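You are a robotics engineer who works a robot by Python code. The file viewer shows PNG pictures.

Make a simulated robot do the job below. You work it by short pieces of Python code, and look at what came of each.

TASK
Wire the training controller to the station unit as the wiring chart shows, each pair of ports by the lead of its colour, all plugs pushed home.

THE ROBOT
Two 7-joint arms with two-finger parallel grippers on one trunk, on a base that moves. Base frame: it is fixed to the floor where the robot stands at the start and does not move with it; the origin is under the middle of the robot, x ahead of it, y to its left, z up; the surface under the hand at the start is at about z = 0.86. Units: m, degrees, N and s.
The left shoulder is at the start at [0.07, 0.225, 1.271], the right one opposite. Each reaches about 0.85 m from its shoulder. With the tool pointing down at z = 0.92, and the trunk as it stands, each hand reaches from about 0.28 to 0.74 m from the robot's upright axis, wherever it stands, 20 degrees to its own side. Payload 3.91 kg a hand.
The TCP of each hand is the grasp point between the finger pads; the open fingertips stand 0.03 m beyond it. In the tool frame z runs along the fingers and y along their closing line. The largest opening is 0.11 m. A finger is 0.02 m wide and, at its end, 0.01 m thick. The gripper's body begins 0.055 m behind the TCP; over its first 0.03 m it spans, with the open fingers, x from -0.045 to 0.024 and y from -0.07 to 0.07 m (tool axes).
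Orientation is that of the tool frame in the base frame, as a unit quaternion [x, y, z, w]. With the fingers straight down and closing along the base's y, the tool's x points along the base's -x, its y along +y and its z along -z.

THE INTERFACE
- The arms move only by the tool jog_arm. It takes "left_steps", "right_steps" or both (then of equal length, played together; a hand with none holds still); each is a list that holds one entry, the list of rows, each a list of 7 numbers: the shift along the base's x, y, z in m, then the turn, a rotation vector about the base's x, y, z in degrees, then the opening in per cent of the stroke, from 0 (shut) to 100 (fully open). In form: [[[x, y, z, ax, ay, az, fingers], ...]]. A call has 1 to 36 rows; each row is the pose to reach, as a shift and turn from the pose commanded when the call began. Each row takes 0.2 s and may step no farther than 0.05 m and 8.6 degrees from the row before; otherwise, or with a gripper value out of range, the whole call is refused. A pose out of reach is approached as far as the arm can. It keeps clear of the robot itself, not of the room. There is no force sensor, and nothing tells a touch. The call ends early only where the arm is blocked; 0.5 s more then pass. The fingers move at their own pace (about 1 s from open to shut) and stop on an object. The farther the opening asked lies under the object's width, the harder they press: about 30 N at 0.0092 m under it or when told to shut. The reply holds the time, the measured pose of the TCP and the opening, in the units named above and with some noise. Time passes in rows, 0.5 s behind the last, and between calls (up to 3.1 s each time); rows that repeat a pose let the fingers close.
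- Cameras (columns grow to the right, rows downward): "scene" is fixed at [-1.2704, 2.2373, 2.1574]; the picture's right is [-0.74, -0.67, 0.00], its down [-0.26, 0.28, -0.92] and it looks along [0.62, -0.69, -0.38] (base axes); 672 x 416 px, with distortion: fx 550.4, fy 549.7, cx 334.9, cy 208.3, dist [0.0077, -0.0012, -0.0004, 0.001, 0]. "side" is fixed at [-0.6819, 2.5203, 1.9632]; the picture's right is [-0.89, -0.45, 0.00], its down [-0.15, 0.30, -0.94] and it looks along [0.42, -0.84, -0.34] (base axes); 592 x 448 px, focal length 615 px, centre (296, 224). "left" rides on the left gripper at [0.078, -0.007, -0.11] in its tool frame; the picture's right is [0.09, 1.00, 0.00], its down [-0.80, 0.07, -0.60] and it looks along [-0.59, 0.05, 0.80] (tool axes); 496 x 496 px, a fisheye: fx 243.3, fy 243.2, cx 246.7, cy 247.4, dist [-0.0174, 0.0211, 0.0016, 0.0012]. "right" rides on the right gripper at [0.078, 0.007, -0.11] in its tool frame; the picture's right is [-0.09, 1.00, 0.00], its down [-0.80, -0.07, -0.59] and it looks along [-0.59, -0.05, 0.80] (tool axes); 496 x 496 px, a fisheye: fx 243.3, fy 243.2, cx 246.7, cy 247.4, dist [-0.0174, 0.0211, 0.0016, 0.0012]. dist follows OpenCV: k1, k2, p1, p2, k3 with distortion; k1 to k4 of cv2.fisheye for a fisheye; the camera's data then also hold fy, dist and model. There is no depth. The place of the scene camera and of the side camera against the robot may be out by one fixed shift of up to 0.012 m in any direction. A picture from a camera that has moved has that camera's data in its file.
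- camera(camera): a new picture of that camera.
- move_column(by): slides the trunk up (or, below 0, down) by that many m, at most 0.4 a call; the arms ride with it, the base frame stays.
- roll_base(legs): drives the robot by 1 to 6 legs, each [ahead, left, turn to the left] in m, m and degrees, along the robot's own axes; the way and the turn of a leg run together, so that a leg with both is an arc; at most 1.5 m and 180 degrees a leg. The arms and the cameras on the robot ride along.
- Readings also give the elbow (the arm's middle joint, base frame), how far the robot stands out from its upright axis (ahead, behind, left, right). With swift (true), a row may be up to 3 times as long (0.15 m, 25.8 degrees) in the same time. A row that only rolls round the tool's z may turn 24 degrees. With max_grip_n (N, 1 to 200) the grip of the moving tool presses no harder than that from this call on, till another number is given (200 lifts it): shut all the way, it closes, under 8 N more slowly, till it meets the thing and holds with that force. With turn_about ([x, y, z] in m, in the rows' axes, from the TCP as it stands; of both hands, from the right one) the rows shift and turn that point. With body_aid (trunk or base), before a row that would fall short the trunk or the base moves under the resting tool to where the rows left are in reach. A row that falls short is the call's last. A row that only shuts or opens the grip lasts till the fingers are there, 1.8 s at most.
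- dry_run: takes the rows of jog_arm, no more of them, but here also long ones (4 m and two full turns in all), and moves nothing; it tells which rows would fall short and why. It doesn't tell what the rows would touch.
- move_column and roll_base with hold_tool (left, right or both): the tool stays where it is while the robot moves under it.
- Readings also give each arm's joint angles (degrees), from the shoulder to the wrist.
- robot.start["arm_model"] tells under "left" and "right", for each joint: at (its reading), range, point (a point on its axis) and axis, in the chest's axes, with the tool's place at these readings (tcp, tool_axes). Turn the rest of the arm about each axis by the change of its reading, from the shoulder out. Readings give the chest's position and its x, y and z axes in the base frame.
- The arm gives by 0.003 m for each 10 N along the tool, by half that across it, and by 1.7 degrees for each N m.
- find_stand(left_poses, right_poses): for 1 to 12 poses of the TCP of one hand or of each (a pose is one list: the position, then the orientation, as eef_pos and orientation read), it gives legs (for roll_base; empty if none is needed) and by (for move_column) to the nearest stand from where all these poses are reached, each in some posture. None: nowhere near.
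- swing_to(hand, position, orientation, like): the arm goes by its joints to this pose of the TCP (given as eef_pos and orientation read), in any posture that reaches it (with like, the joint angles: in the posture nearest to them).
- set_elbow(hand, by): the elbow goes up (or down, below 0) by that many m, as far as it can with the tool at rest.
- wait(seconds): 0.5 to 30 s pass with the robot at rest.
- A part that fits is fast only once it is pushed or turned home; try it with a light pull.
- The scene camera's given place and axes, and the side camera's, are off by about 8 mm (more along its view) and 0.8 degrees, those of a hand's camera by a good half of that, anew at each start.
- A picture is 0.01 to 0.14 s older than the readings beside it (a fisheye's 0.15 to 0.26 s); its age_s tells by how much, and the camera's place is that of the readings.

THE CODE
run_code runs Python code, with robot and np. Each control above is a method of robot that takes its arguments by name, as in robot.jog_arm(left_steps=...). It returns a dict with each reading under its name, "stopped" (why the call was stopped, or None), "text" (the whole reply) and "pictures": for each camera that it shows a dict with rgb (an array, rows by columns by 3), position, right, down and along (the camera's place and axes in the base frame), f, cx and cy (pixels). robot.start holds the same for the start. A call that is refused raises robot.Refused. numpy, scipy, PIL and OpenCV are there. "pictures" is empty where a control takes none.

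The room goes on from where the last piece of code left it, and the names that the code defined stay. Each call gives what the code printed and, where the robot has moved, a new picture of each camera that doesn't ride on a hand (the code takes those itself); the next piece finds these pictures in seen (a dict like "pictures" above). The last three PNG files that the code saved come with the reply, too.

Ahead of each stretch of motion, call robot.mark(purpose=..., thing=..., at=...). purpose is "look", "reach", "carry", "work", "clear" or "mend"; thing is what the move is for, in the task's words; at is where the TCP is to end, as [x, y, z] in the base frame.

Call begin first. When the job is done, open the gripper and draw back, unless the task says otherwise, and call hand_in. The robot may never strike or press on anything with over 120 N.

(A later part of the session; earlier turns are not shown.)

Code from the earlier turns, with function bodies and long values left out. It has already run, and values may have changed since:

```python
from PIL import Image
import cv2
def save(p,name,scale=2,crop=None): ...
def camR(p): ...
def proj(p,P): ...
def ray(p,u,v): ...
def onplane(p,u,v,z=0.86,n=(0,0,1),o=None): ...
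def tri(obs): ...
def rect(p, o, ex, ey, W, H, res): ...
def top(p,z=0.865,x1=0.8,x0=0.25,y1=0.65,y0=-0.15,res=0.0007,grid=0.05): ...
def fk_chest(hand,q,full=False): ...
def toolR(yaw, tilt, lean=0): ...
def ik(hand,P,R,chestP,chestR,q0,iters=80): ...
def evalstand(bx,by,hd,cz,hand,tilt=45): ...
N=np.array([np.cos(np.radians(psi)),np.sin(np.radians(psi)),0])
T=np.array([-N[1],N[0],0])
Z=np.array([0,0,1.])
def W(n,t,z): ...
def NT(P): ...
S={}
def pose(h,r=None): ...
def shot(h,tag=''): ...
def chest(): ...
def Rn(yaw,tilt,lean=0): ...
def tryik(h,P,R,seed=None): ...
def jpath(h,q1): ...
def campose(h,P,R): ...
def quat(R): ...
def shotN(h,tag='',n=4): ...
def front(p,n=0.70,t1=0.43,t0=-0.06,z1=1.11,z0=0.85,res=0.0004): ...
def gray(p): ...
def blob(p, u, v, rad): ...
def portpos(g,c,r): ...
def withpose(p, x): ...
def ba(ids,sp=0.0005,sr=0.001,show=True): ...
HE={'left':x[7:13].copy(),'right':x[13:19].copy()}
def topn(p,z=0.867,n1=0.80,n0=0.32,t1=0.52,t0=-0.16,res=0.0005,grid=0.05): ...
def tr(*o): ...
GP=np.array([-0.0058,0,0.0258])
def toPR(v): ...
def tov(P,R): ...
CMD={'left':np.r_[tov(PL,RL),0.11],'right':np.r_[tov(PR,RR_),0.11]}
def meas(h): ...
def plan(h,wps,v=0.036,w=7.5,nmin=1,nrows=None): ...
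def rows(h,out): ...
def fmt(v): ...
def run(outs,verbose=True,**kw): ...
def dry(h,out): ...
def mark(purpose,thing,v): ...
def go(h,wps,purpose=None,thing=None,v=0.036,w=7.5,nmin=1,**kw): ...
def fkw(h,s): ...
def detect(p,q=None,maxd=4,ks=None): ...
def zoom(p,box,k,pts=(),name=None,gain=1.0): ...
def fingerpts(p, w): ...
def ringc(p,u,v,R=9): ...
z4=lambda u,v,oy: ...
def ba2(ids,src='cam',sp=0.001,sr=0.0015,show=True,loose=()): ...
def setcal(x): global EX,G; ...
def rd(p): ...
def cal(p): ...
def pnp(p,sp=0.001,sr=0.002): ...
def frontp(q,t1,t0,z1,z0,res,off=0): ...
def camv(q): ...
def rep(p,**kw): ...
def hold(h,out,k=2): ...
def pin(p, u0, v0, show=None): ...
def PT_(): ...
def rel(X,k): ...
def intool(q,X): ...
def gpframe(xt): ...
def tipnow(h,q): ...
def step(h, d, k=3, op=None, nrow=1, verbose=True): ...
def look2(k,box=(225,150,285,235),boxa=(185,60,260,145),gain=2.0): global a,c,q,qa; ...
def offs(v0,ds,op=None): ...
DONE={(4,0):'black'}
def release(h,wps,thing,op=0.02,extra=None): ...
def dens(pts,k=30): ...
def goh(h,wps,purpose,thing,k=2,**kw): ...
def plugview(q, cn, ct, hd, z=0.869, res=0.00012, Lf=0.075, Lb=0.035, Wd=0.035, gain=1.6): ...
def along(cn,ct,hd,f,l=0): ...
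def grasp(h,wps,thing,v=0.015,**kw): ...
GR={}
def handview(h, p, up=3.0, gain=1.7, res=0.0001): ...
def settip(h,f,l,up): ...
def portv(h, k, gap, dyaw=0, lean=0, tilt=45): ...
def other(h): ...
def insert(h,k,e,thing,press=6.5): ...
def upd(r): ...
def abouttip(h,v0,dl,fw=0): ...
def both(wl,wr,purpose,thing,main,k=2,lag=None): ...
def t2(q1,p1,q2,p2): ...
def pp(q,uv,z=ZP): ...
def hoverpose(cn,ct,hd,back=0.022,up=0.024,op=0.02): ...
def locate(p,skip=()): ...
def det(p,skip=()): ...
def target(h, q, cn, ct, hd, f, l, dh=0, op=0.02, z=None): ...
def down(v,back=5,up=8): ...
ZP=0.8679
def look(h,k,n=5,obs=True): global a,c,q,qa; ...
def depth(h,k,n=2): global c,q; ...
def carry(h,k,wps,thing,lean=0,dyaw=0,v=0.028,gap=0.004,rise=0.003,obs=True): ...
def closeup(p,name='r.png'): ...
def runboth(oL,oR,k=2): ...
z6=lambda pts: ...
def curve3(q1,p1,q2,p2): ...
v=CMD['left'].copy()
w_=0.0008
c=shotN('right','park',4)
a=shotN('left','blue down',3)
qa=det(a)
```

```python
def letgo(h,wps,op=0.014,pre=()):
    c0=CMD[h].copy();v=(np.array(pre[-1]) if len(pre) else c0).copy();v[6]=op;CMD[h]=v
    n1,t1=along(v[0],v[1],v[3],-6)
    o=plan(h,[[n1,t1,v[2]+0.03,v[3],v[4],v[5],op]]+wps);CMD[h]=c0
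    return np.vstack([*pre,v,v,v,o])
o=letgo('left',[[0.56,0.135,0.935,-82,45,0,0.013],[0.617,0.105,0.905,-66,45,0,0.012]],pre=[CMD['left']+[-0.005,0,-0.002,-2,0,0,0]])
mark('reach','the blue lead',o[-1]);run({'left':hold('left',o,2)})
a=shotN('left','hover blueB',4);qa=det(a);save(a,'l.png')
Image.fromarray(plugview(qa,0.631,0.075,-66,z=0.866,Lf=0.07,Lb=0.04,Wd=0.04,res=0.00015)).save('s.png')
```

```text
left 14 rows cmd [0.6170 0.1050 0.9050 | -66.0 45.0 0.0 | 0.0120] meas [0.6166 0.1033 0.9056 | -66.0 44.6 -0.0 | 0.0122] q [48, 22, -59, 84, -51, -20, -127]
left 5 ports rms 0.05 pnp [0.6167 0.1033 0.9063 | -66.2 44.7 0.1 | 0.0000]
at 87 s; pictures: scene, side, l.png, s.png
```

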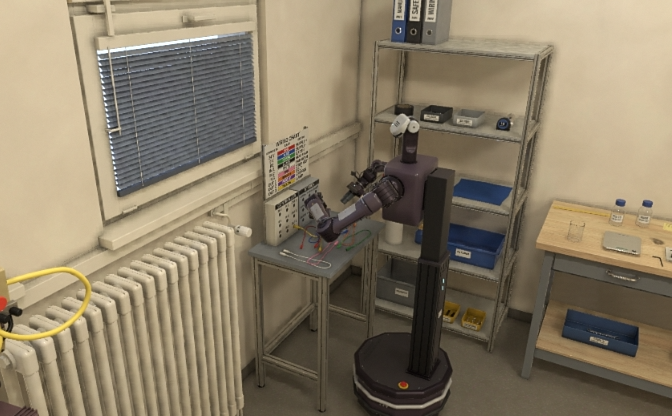

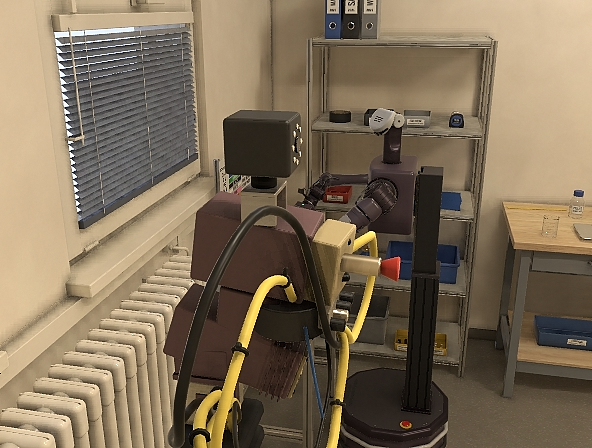

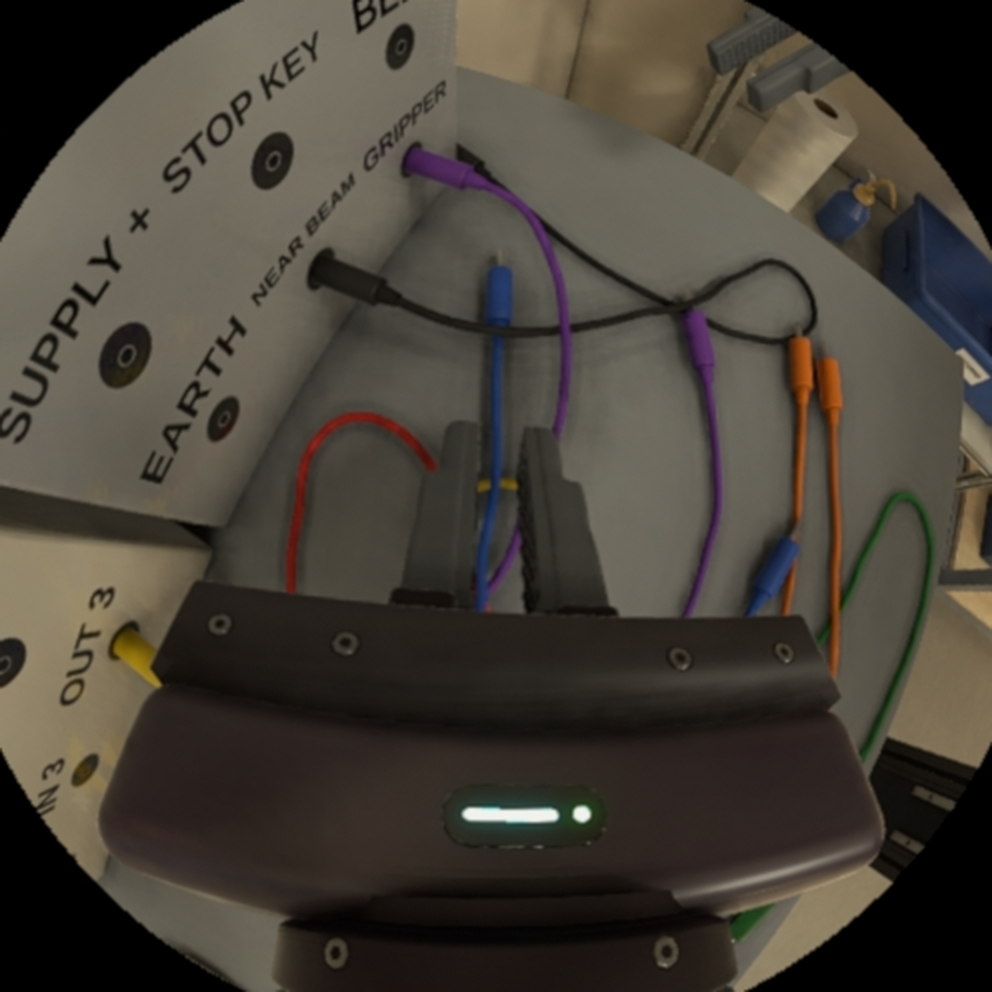

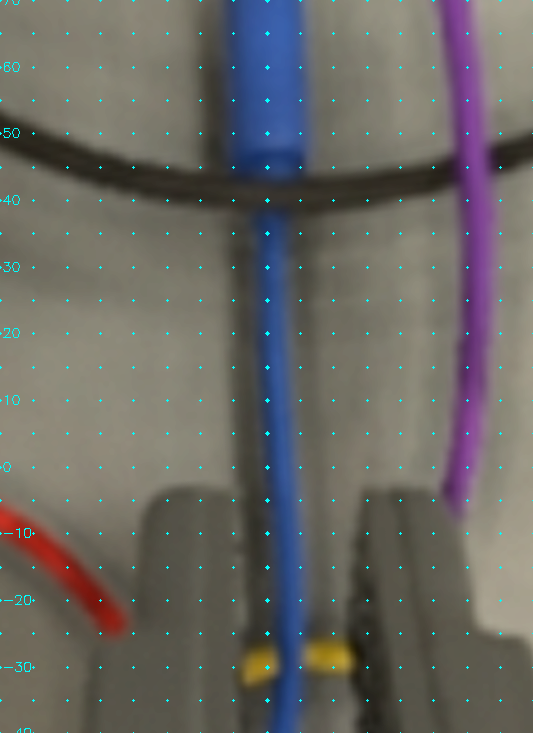

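```python
b_=camv(qa)-CMD['left'];n_,t_=along(0.631,0.075,-66,0,-2.2);n_-=0.6*b_[0];t_-=0.6*b_[1]
out=plan('left',[[n_-0.004,t_+0.009,0.88,-66,45,0,0.012],[n_,t_,0.8645,-66,45,0,0.012]],v=0.018,nmin=5);cl=out[-1].copy();cl[6]=w_
mark('reach','the blue lead',cl);run({'left':np.vstack([out,[cl]])})
if 0.0015<S['left_grip_width']<0.005:
    goh('left',[[0.626,0.092,0.884,-66,45,0,w_],[0.611,0.122,0.912,-68,45,0,w_],[0.597,0.132,0.947,-76,45,0,w_],[0.556,0.13,0.945,-90,45,0,w_],[0.553,0.142,0.877,-94,45,0,w_]],'carry','the blue lead out from under the black lead',k=2,v=0.024)
a=shotN('left','blueB down',3);qa=det(a);c=shotN('right','park',4);q=det(c)
Image.fromarray(topn(qa,z=0.866,t1=0.22,t0=-0.1,n1=0.72,n0=0.42,res=0.0003,grid=0.02)).save('l.png');zoom(c,(30,20,280,260),5,name='r.png',gain=1.5);0
```

```text
left 6 rows cmd [0.6292 0.0751 0.8645 | -66.0 45.0 0.0 | 0.0008] meas [0.6306 0.0732 0.8653 | -66.0 44.4 0.0 | 0.0026] q [48, 15, -63, 74, -45, -18, -132]
left 14 rows cmd [0.5530 0.1420 0.8770 | -94.0 45.0 0.0 | 0.0008] meas [0.5527 0.1421 0.8788 | -93.9 44.6 0.0 | 0.0026] q [50, 27, -62, 81, -63, 1, -148]
left 1 ports rms 0.00 pnp [0.5527 0.1415 0.8788 | -94.0 44.7 -0.0 | 0.0000]
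right 5 ports rms 0.01 pnp [0.6016 -0.1267 0.9382 | 55.0 52.0 0.0 | 0.0000]
at 92 s; pictures: scene, side, l.png, r.png
```

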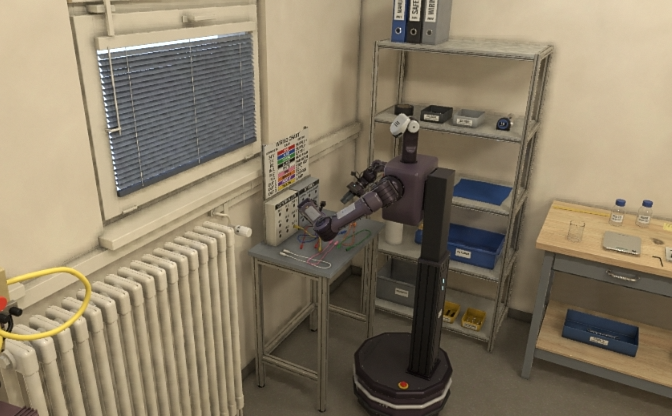

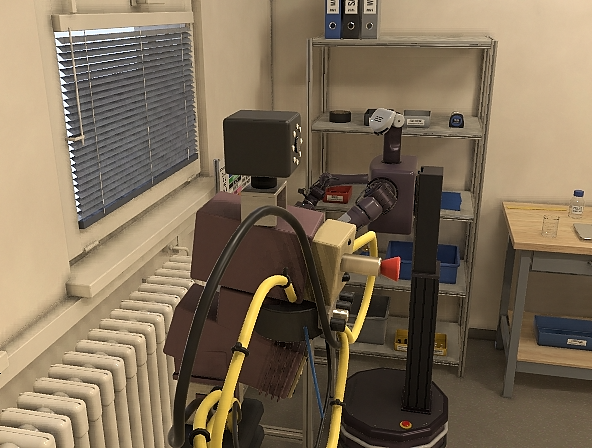

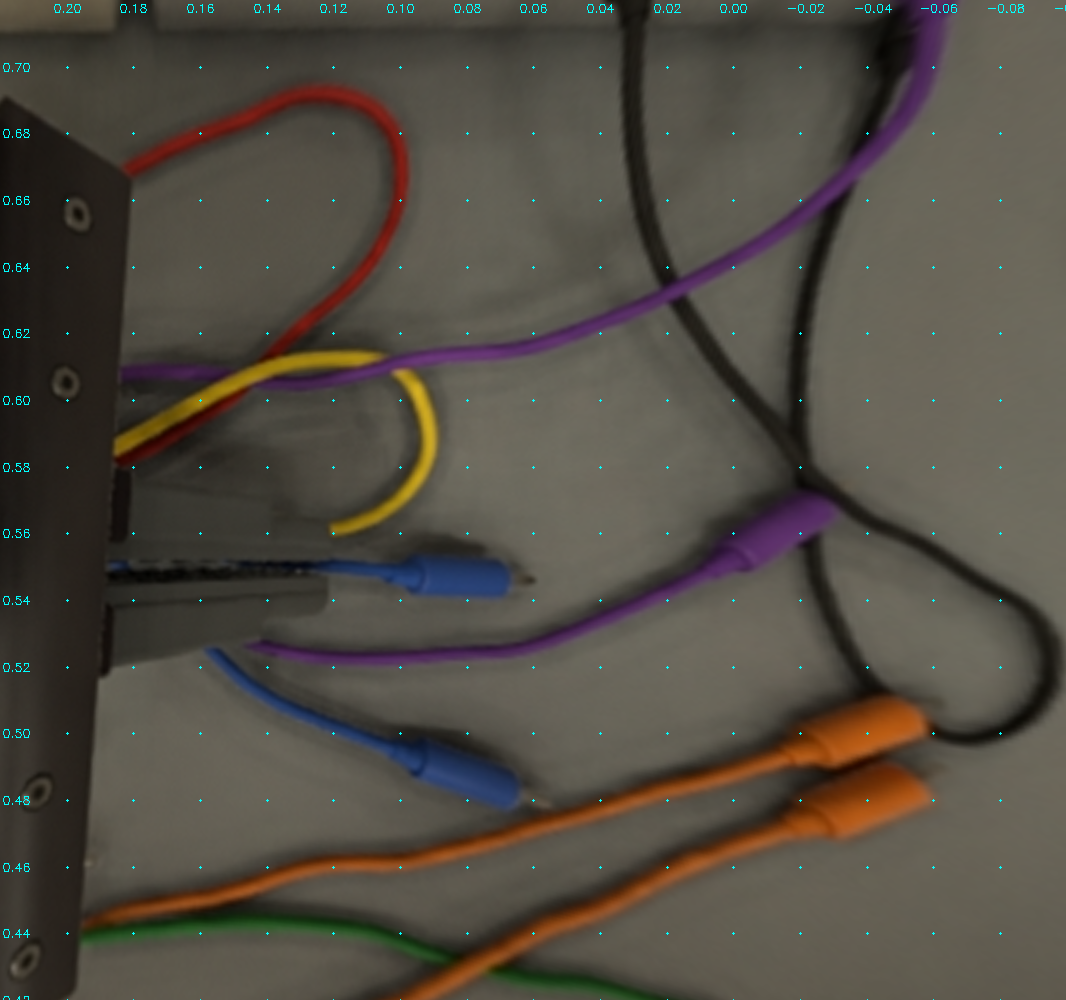

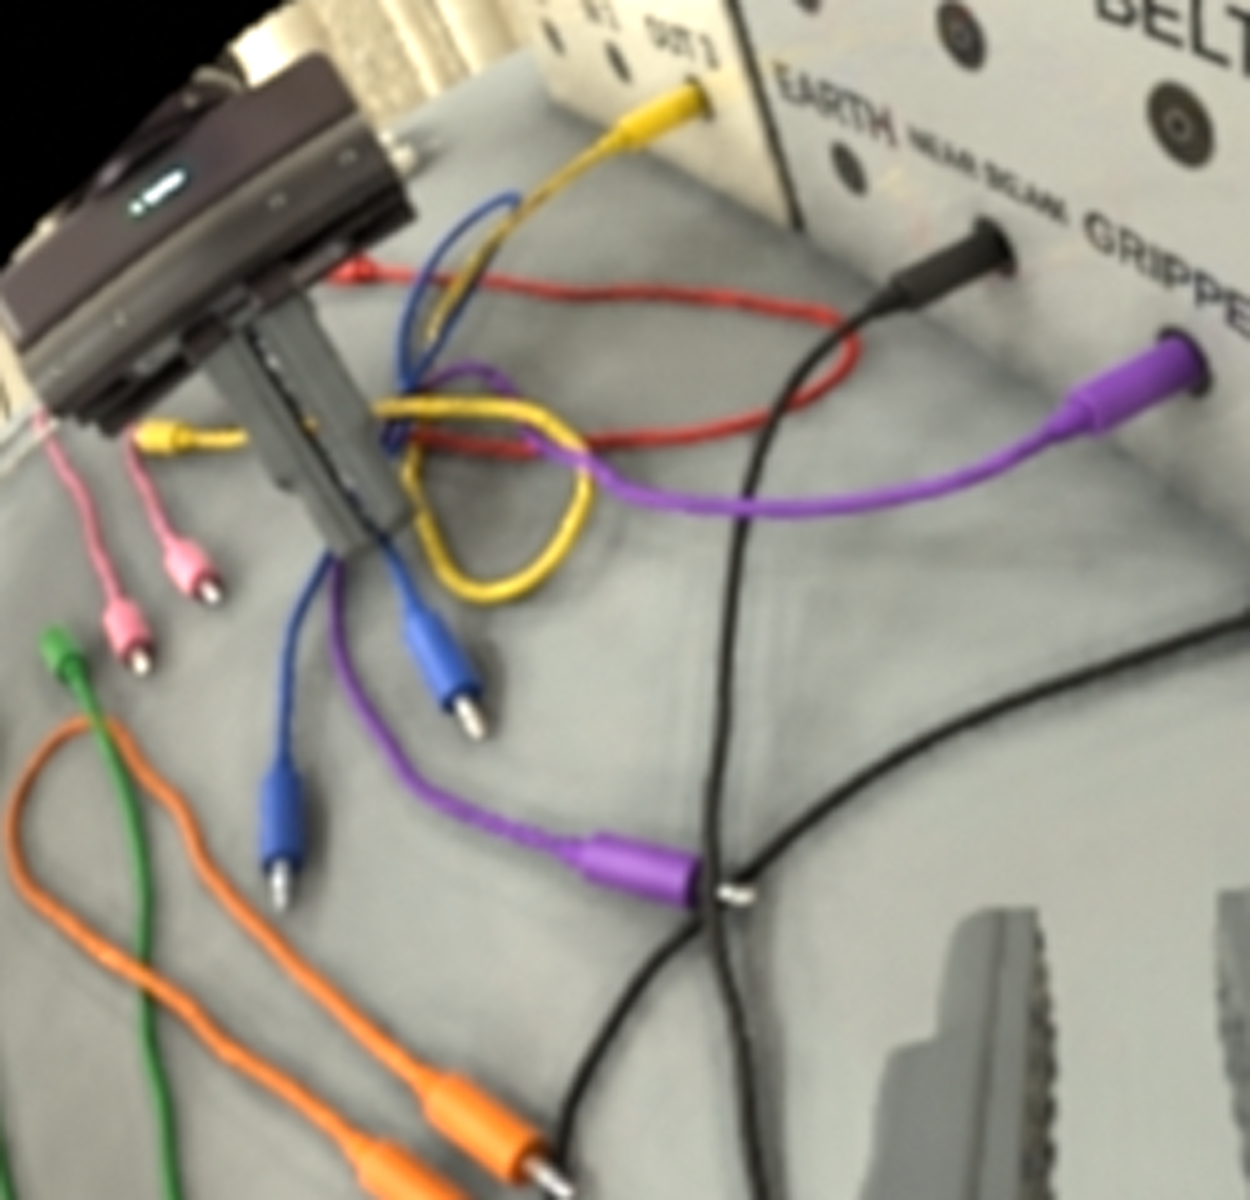

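```python
o=letgo('left',[[0.515,0.07,0.915,-82,45,0,0.016],[0.4915,-0.003,0.885,-73,45,0,0.016]])
mark('reach','the orange lead',o[-1]);run({'left':hold('left',o,2)})
a=shotN('left','hover orangeA',4);qa=det(a);c=shotN('right','park',4);q=det(c);save(c,'r.png')
Image.fromarray(plugview(qa,0.499,-0.031,-73,z=ZP,Lf=0.05)).save('l.png')
```

```text
left 13 rows cmd [0.4915 -0.0030 0.8850 | -73.0 45.0 0.0 | 0.0160] meas [0.4915 -0.0054 0.8875 | -73.1 44.8 0.1 | 0.0156] q [41, 13, -68, 93, -44, -32, -127]
left 0 ports rms 0.00 pnp [0.4915 -0.0054 0.8875 | -73.2 44.8 0.1 | 0.0000]
right 5 ports rms 0.02 pnp [0.6015 -0.1268 0.9382 | 55.1 52.0 0.1 | 0.0000]
at 95 s; pictures: scene, side, r.png, l.png
```

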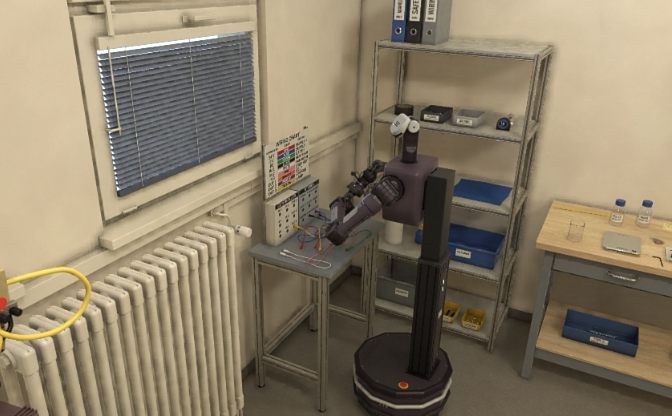

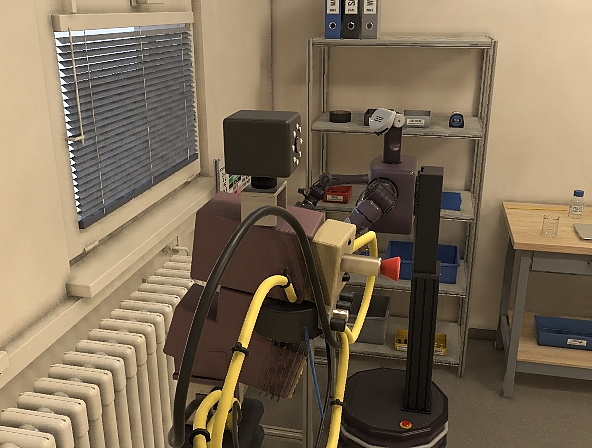

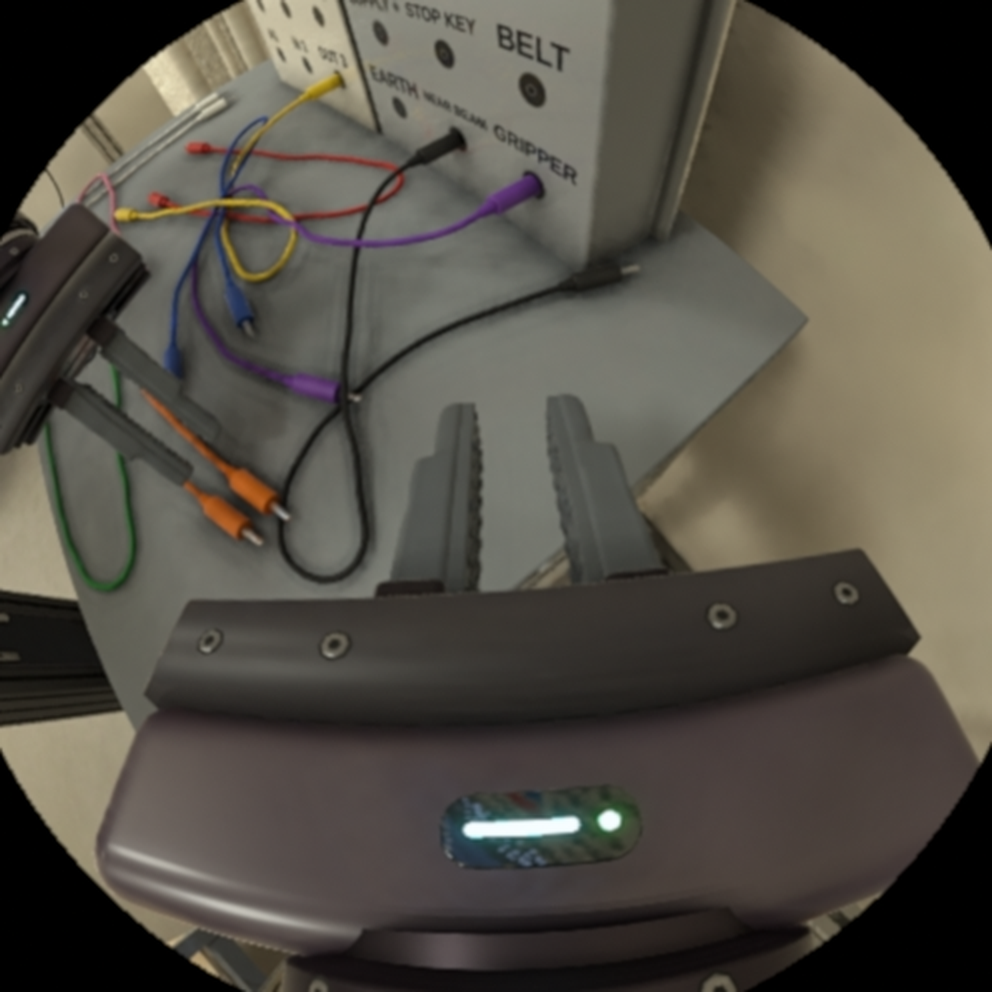

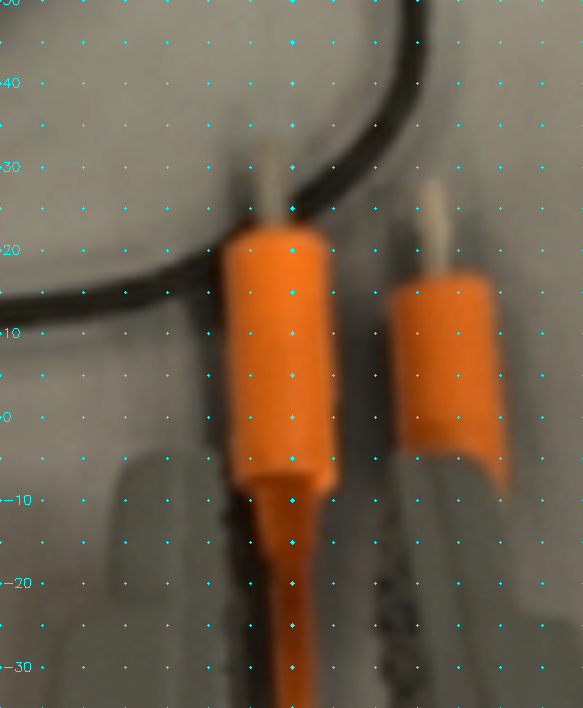

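```python
v=target('left',qa,0.499,-0.031,-73,34.5,2.2,2.0,op=0.0155,z=0.8652)
n1,t1=along(v[0],v[1],v[3],-22)
out=plan('left',[[n1,t1,0.868,*v[3:]],v],v=0.012,nmin=5);mark('reach','the orange lead',v);run({'left':hold('left',out,1)})
a=shotN('left','at orangeA',3);Image.fromarray(handview('left',a,2.5,gain=1.4)).save('l.png');zoom(a,(180,150,320,290),6,name='r.png',gain=1.5);0
```

```text
left 7 rows cmd [0.5015 -0.0301 0.8652 | -71.0 45.0 0.0 | 0.0155] meas [0.5010 -0.0315 0.8670 | -71.1 44.6 0.0 | 0.0156] q [41, 8, -70, 85, -39, -32, -129]
at 97 s; pictures: scene, side, l.png, r.png
```

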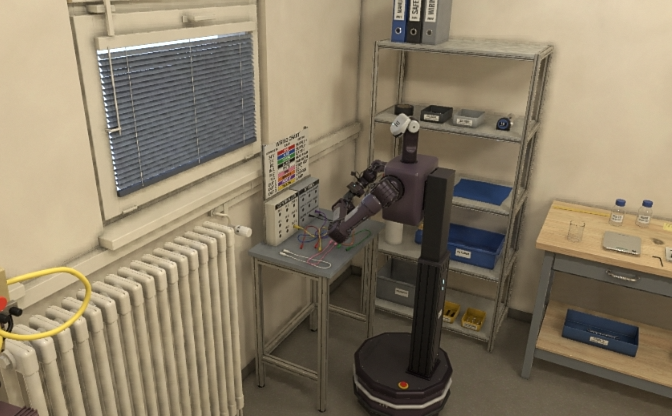

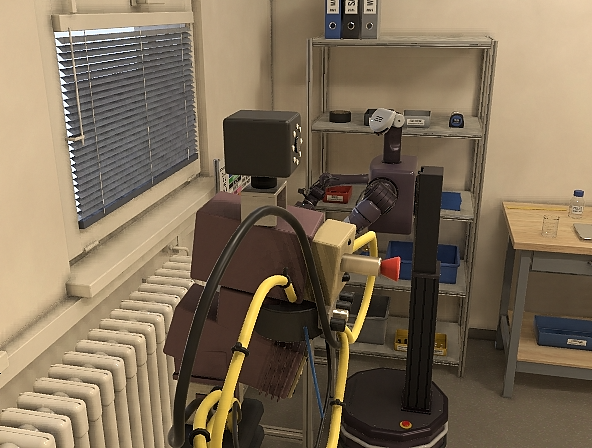

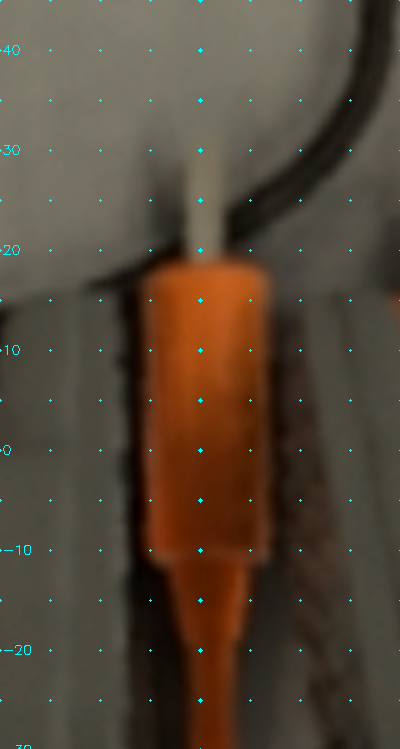

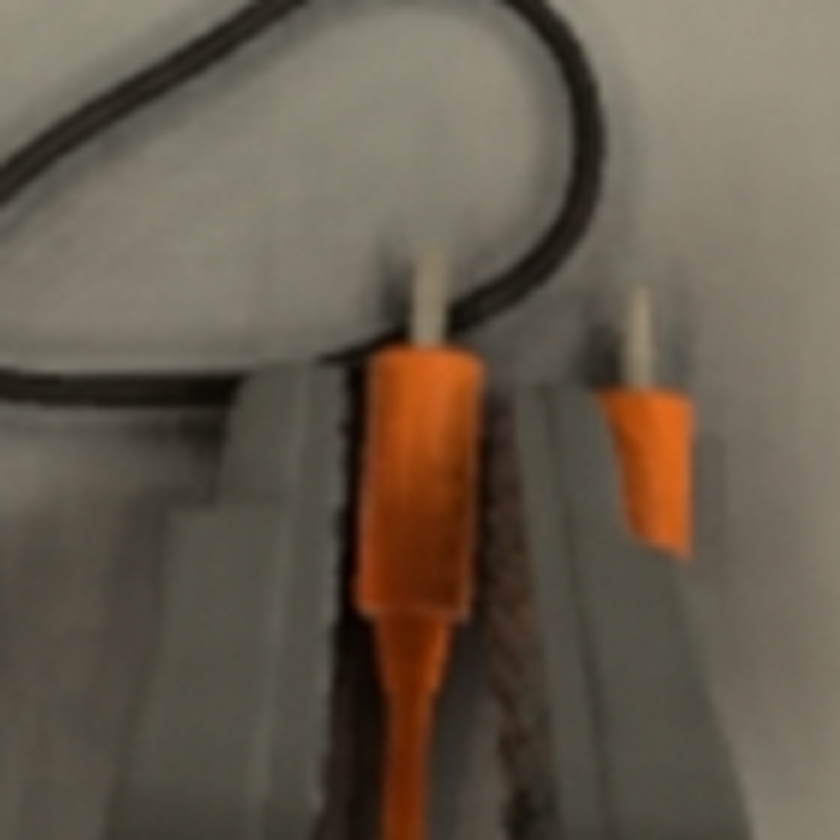

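```python
v=CMD['left'].copy();v[0],v[1]=along(v[0],v[1],v[3],-1.5,-0.3);cl=v.copy();cl[6]=0
run({'left':np.array([v,cl])})
a=shotN('left','grip orange',5);qa=det(a);GR['left']=(a,qa);c=shotN('right','park',4);q=det(c)
def edges(h,p,up):
    # front and rear edge of the held plug's body along its middle, in mm ahead of the grasp point
    v=[0,0,0,0,45,0];cc=withpose(campose(h,*toPR(v)),HE[h]);f=np.arange(-16,30,0.05)
    prof=0
    for l in(-1.5,-0.75,0,0.75,1.5):
        m=proj(cc,W(0,0,0)+np.outer(f/1000,N)+l/1000*T+up/1000*Z).astype(np.float32)
        prof=prof+cv2.remap(np.asarray(p['rgb'],np.float32),m[None,:,0],m[None,:,1],cv2.INTER_CUBIC)[0]/5
    return f,prof
up=(ZP-(CMD['left'][2]+meas('left')[2])/2)*1000;print('up',up)
P_,R_=toPR(meas('left'));X=P_+R_@(GP+toolR(0,45).T@[0.0325,-0.0003,up/1000]);d=R_@toolR(0,45).T@[1,0,0]
u,v=proj(q,X).astype(int)
Image.fromarray(np.hstack([handview('left',a,up,gain=1.4),zoom(c,(u-50,v-45,u+25,v+30),10,proj(q,[X,X-0.0145*d]),gain=1.5)])).save('l.png')
```

```text
left 2 rows cmd [0.5007 -0.0288 0.8652 | -71.0 45.0 0.0 | 0.0000] meas [0.4999 -0.0287 0.8652 | -71.2 44.5 -0.1 | 0.0103] q [41, 9, -70, 86, -39, -32, -129]
left 0 ports rms 0.00 pnp [0.5000 -0.0286 0.8652 | -71.2 44.5 -0.1 | 0.0000]
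right 5 ports rms 0.01 pnp [0.6016 -0.1267 0.9383 | 55.1 52.0 0.1 | 0.0000]
up 2.6891323484250496
Traceback (most recent call last):
  File "code66", line 16, in <module>
    Image.fromarray(np.hstack([handview('left',a,up,gain=1.4),zoom(c,(u-50,v-45,u+25,v+30),10,proj(q,[X,X-0.0145*d]),gain=1.5)])).save('l.png')
                    ~~~~~~~~~^^^^^^^^^^^^^^^^^^^^^^^^^^^^^^^^^^^^^^^^^^^^^^^^^^^^^^^^^^^^^^^^^^^^^^^^^^^^^^^^^^^^^^^^^^^^^^^^^^^
ValueError: all the input array dimensions except for the concatenation axis must match exactly, but along dimension 0, the array at index 0 has size 749 and the array at index 1 has size 750
at 98 s; pictures: scene, side
```

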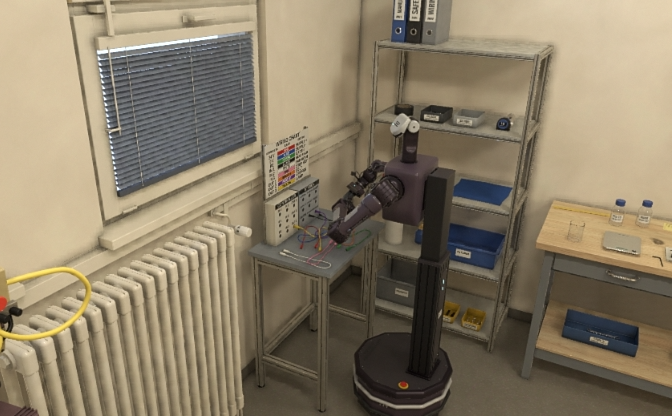

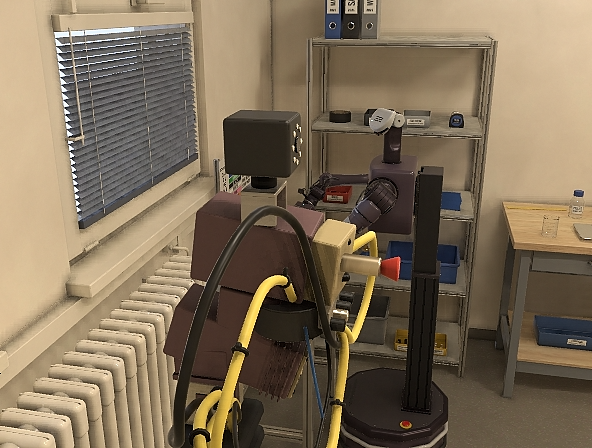

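```python
def hs(*ims,name='l.png'):
    H=max(i.shape[0] for i in ims);Image.fromarray(np.hstack([np.pad(i,((0,H-i.shape[0]),(0,0),(0,0))) for i in ims])).save(name)
hs(handview('left',a,up,gain=1.4),zoom(c,(u-50,v-45,u+25,v+30),10,proj(q,[X,X-0.0145*d]),gain=1.5))
```

```text
at 98 s; pictures: l.png
```

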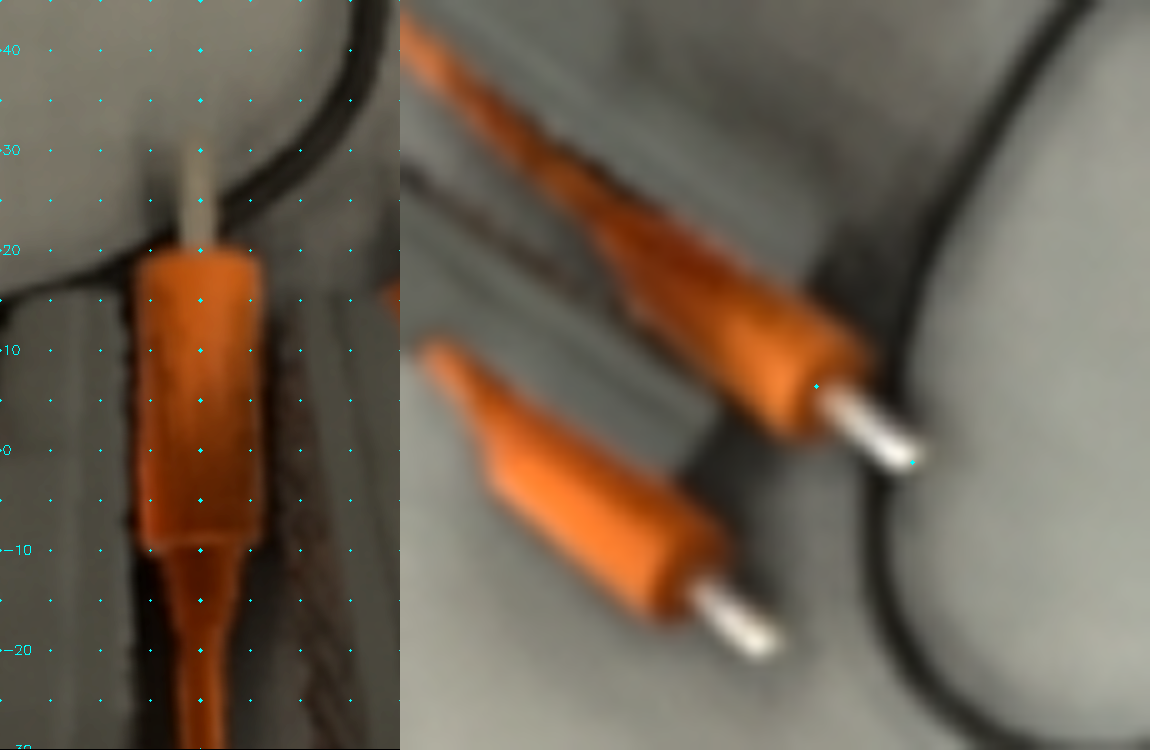

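```python
def tipup(zgp,tilt,f=32.5): return (ZP-zgp)*1000+f*np.sin(np.radians(45-tilt))
settip('left',32.3,0.2,tipup(0.8652,44.5))
def carry(h,k,wps,thing,lean=0,dyaw=0,v=0.03,gap=0.004,rise=0.003,obs=True,tilt=45.0,test=False):
    pv=portv(h,k,gap,dyaw=dyaw,lean=lean,tilt=tilt)
    o=plan(h,wps+[pv+[-0.02,0,rise,0,0,0,0],pv],v=v)
    t=dry(h,np.vstack([o,offs(pv,[(15,0,0),(34,0,0)])]));print(len(o),t)
    if 'every row' not in t or test: return None
    mark('carry',thing,o[-1]);run({h:hold(h,o,2)});e=look(h,k,obs=obs);save(c,'l.png');return e
e=carry('left',(5,1),[[0.485,-0.04,0.93,-70,47,0,0],[0.465,-0.045,1.06,-62,58,0,0],[0.475,-0.045,1.165,-50,66,-4,0],[0.54,-0.042,1.07,-22,54,-8,0],[0.61,-0.025,0.99,-4,46,-10,0]],'the orange lead to BELT',lean=-10,v=0.038,tilt=44.8)
```

```text
19 every row is in reach
left 21 rows cmd [0.6787 -0.0057 0.9638 | 0.7 44.8 -10.0 | 0.0000] meas [0.6787 -0.0071 0.9660 | 0.7 44.5 -9.7 | 0.0103] q [56, -10, -67, 64, -26, -70, -80]
tip [-3.4  -2.01  0.92] [0.6794 -0.0076 0.9649 | 0.7 44.5 -9.7 | 0.0000] 5 ports rms 0.03
obs box 222 0 0 ports rms 0.00 1 mm up = px [-0.2 -9.2]
at 102 s; pictures: scene, side, r.png, l.png
```

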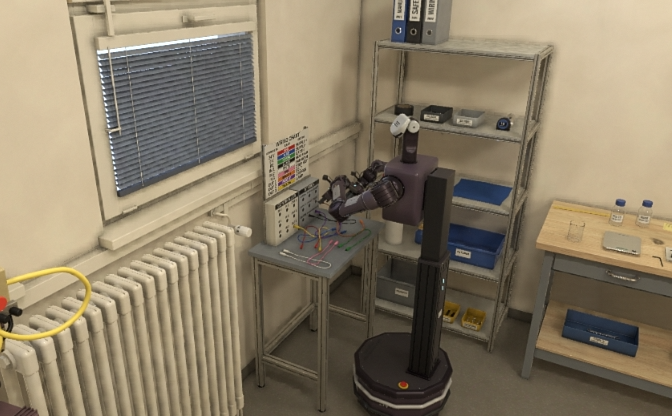

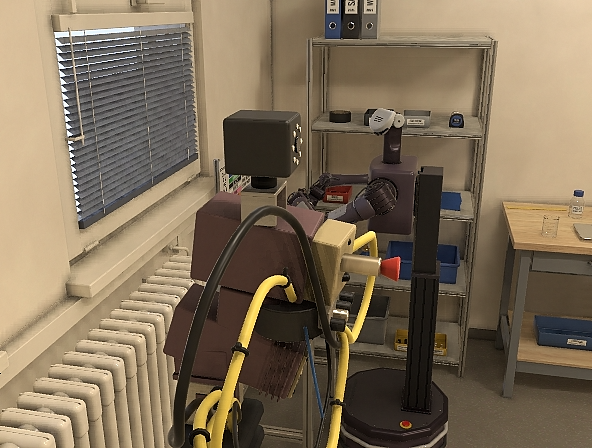

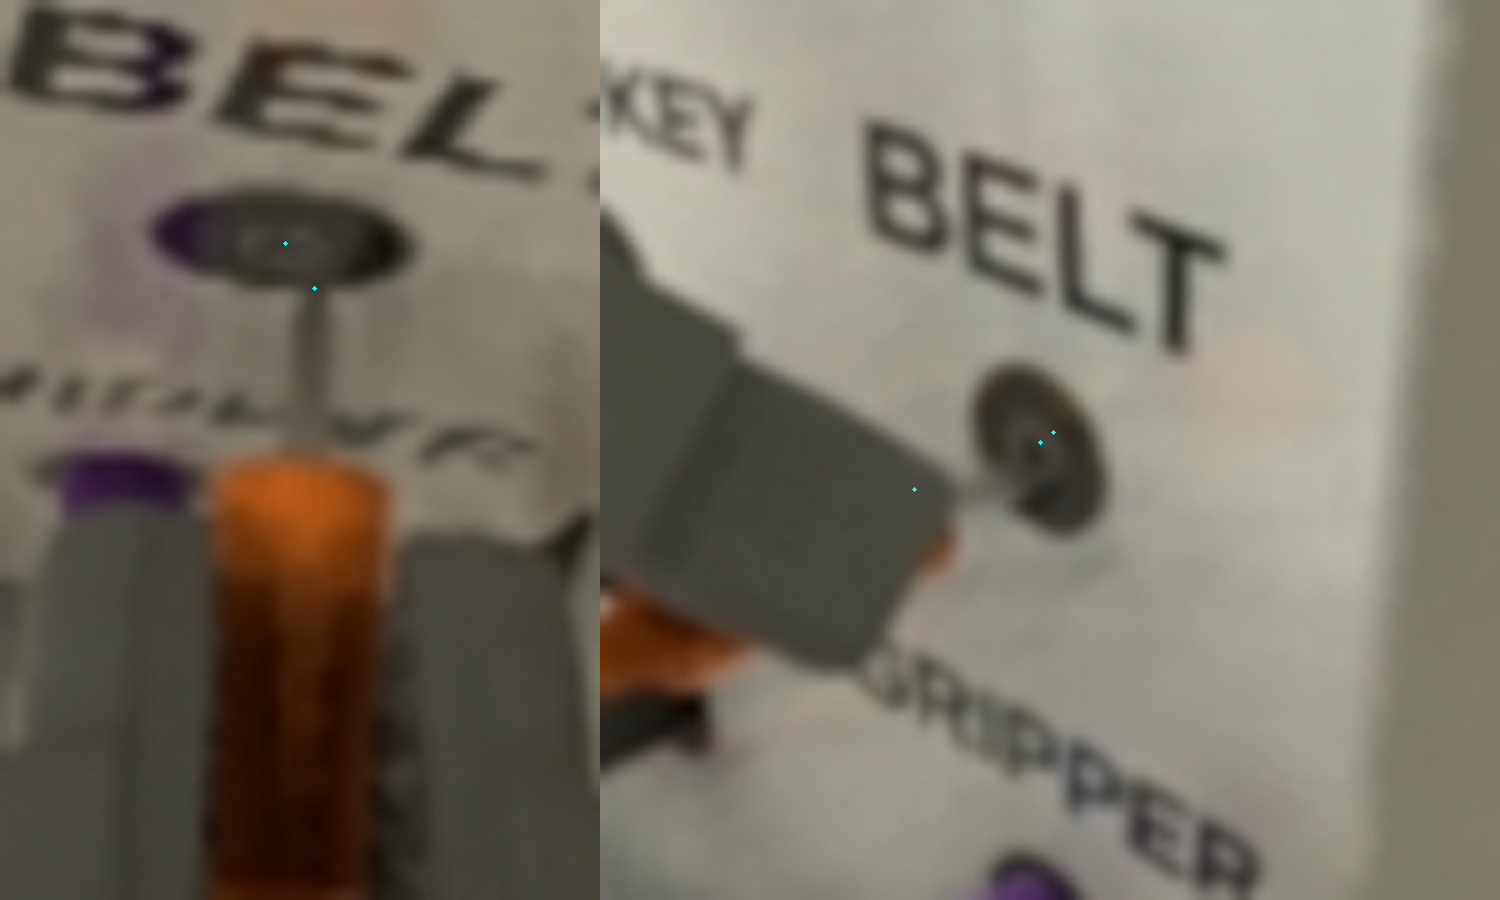

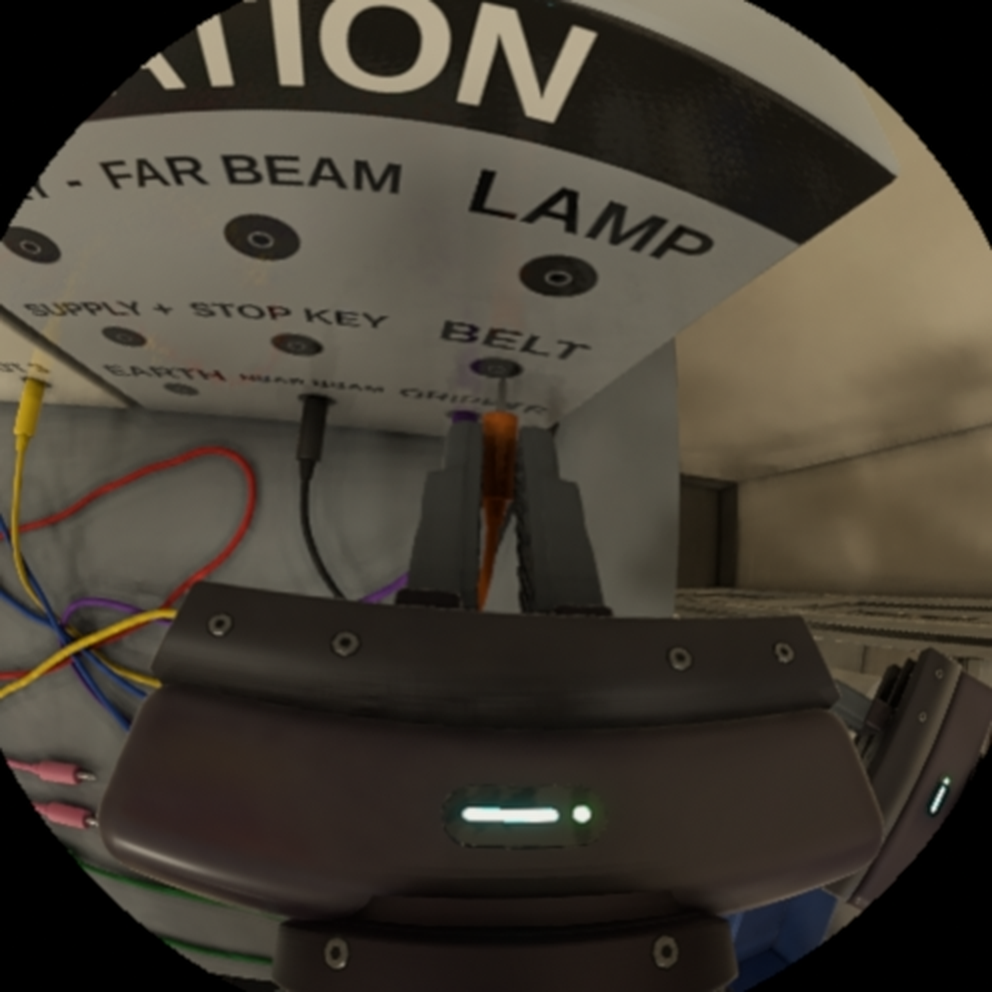

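```python
ok=insert('left',(5,1),e+[0,0,-0.3],'the orange lead into BELT');closeup(c)
```

```text
left 6 rows cmd [0.6891 -0.0035 0.9632 | 0.7 44.8 -10.0 | 0.0000] meas [0.6865 -0.0042 0.9651 | 0.7 44.5 -9.7 | 0.0103] q [56, -10, -66, 63, -23, -68, -84]
  tip [3.26 0.66 1.18] 5 ports rms 0.06 tilt 44.5
left 5 rows cmd [0.7030 -0.0033 0.9632 | 0.7 44.8 -10.0 | 0.0000] meas [0.6956 -0.0033 0.9654 | 0.6 44.0 -9.5 | 0.0103] q [57, -11, -65, 59, -24, -67, -85]
  tip [13.74  0.6   1.13] 5 ports rms 0.14 tilt 44.1
left 3 rows cmd [0.6944 -0.0035 0.9632 | 0.7 44.8 -10.0 | 0.0000] meas [0.6956 -0.0034 0.9652 | 0.7 44.8 -9.7 | 0.0103] q [57, -11, -66, 61, -23, -67, -84]
  tip [13.84  0.57  1.21] 4 ports rms 0.05 tilt 44.5
holds
at 106 s; pictures: scene, side, r.png
```

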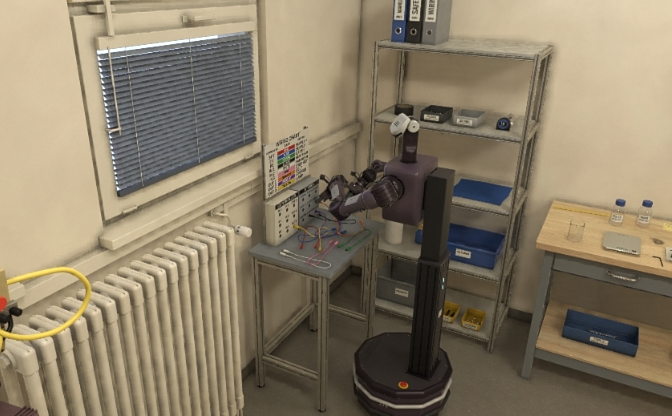

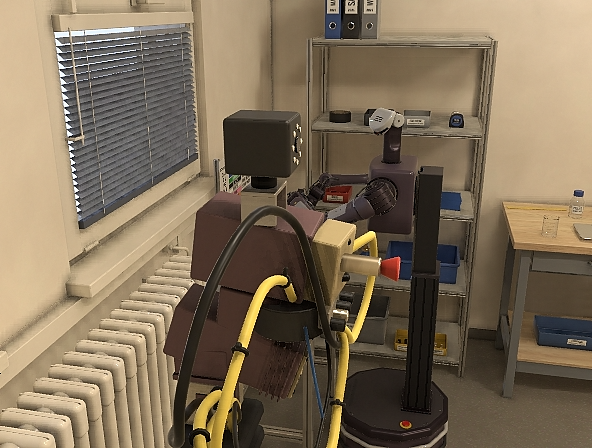

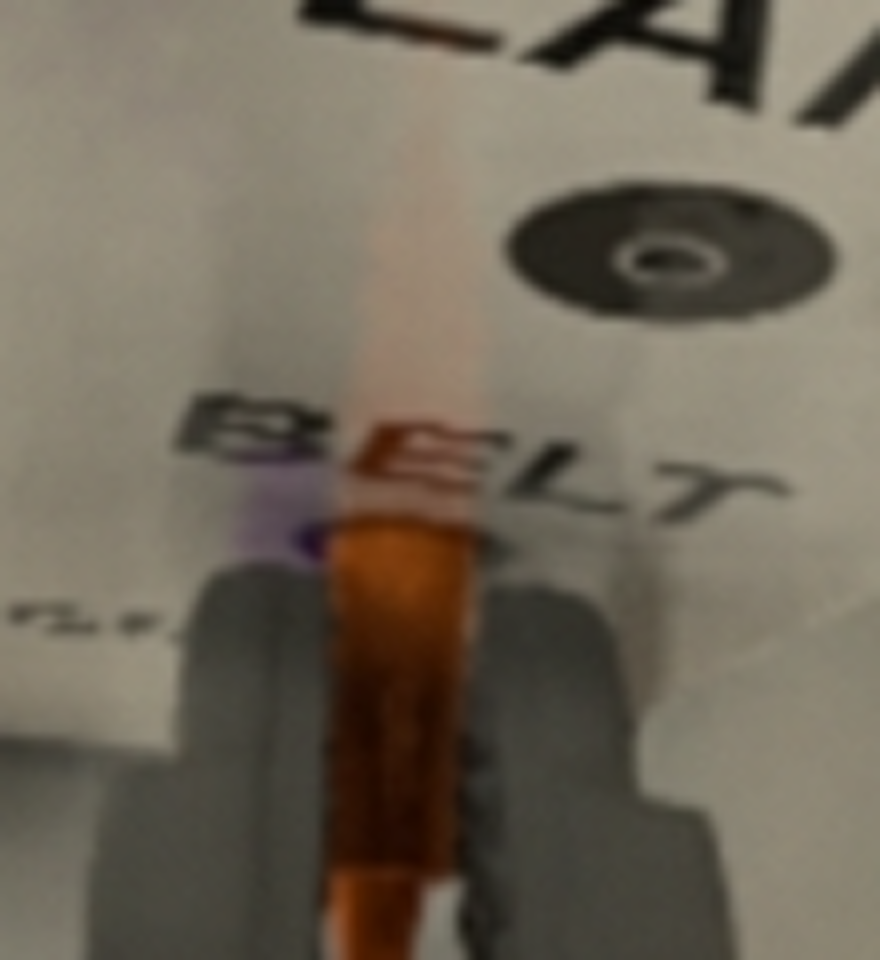

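```python
DONE[(5,1)]='orange';UP=1.8
PARKL=[0.56,0.50,0.985,-45,52,0,0.02]
oL=release('left',[[0.60,0.10,1.03,-8,47,-4,0.02],[0.565,0.32,1.02,-30,50,0,0.02],PARKL],'orange')
oR=plan('right',[[0.555,-0.07,1.0,62,50,0,0.02],[0.51,0.08,1.02,80,47,0,0.02],[0.505,0.21,0.97,95,45,0,0.02]])
oR=np.vstack([[CMD['right']]*10,oR]);print(len(oL),len(oR))
mark('reach','the yellow lead',oR[-1]);r=runboth(oL,oR)
def views(zl=0.866):
    global a,c,q,qa
    a=shotN('left','over',4);qa=det(a);c=shotN('right','over',4);q=det(c);save(a,'l.png');save(c,'r.png')
if r: views()
```

```text
21 23
left 25 rows cmd [0.5600 0.5000 0.9850 | -45.0 52.0 0.0 | 0.0200] meas [0.5599 0.4985 0.9865 | -45.0 51.9 0.1 | 0.0204] q [-12, 57, 19, 109, -64, 3, -131]
right 25 rows cmd [0.5050 0.2100 0.9700 | 95.0 45.0 0.0 | 0.0200] meas [0.5069 0.2084 0.9704 | 94.6 45.0 0.3 | 0.0197] q [53, 37, -58, 102, -69, 3, -132]
left 12 ports rms 0.04 pnp [0.5601 0.5012 0.9868 | -45.0 51.9 0.0 | 0.0000]
right 4 ports rms 0.04 pnp [0.5062 0.2106 0.9695 | 94.7 45.0 0.2 | 0.0000]
at 112 s; pictures: scene, side, l.png, r.png
```

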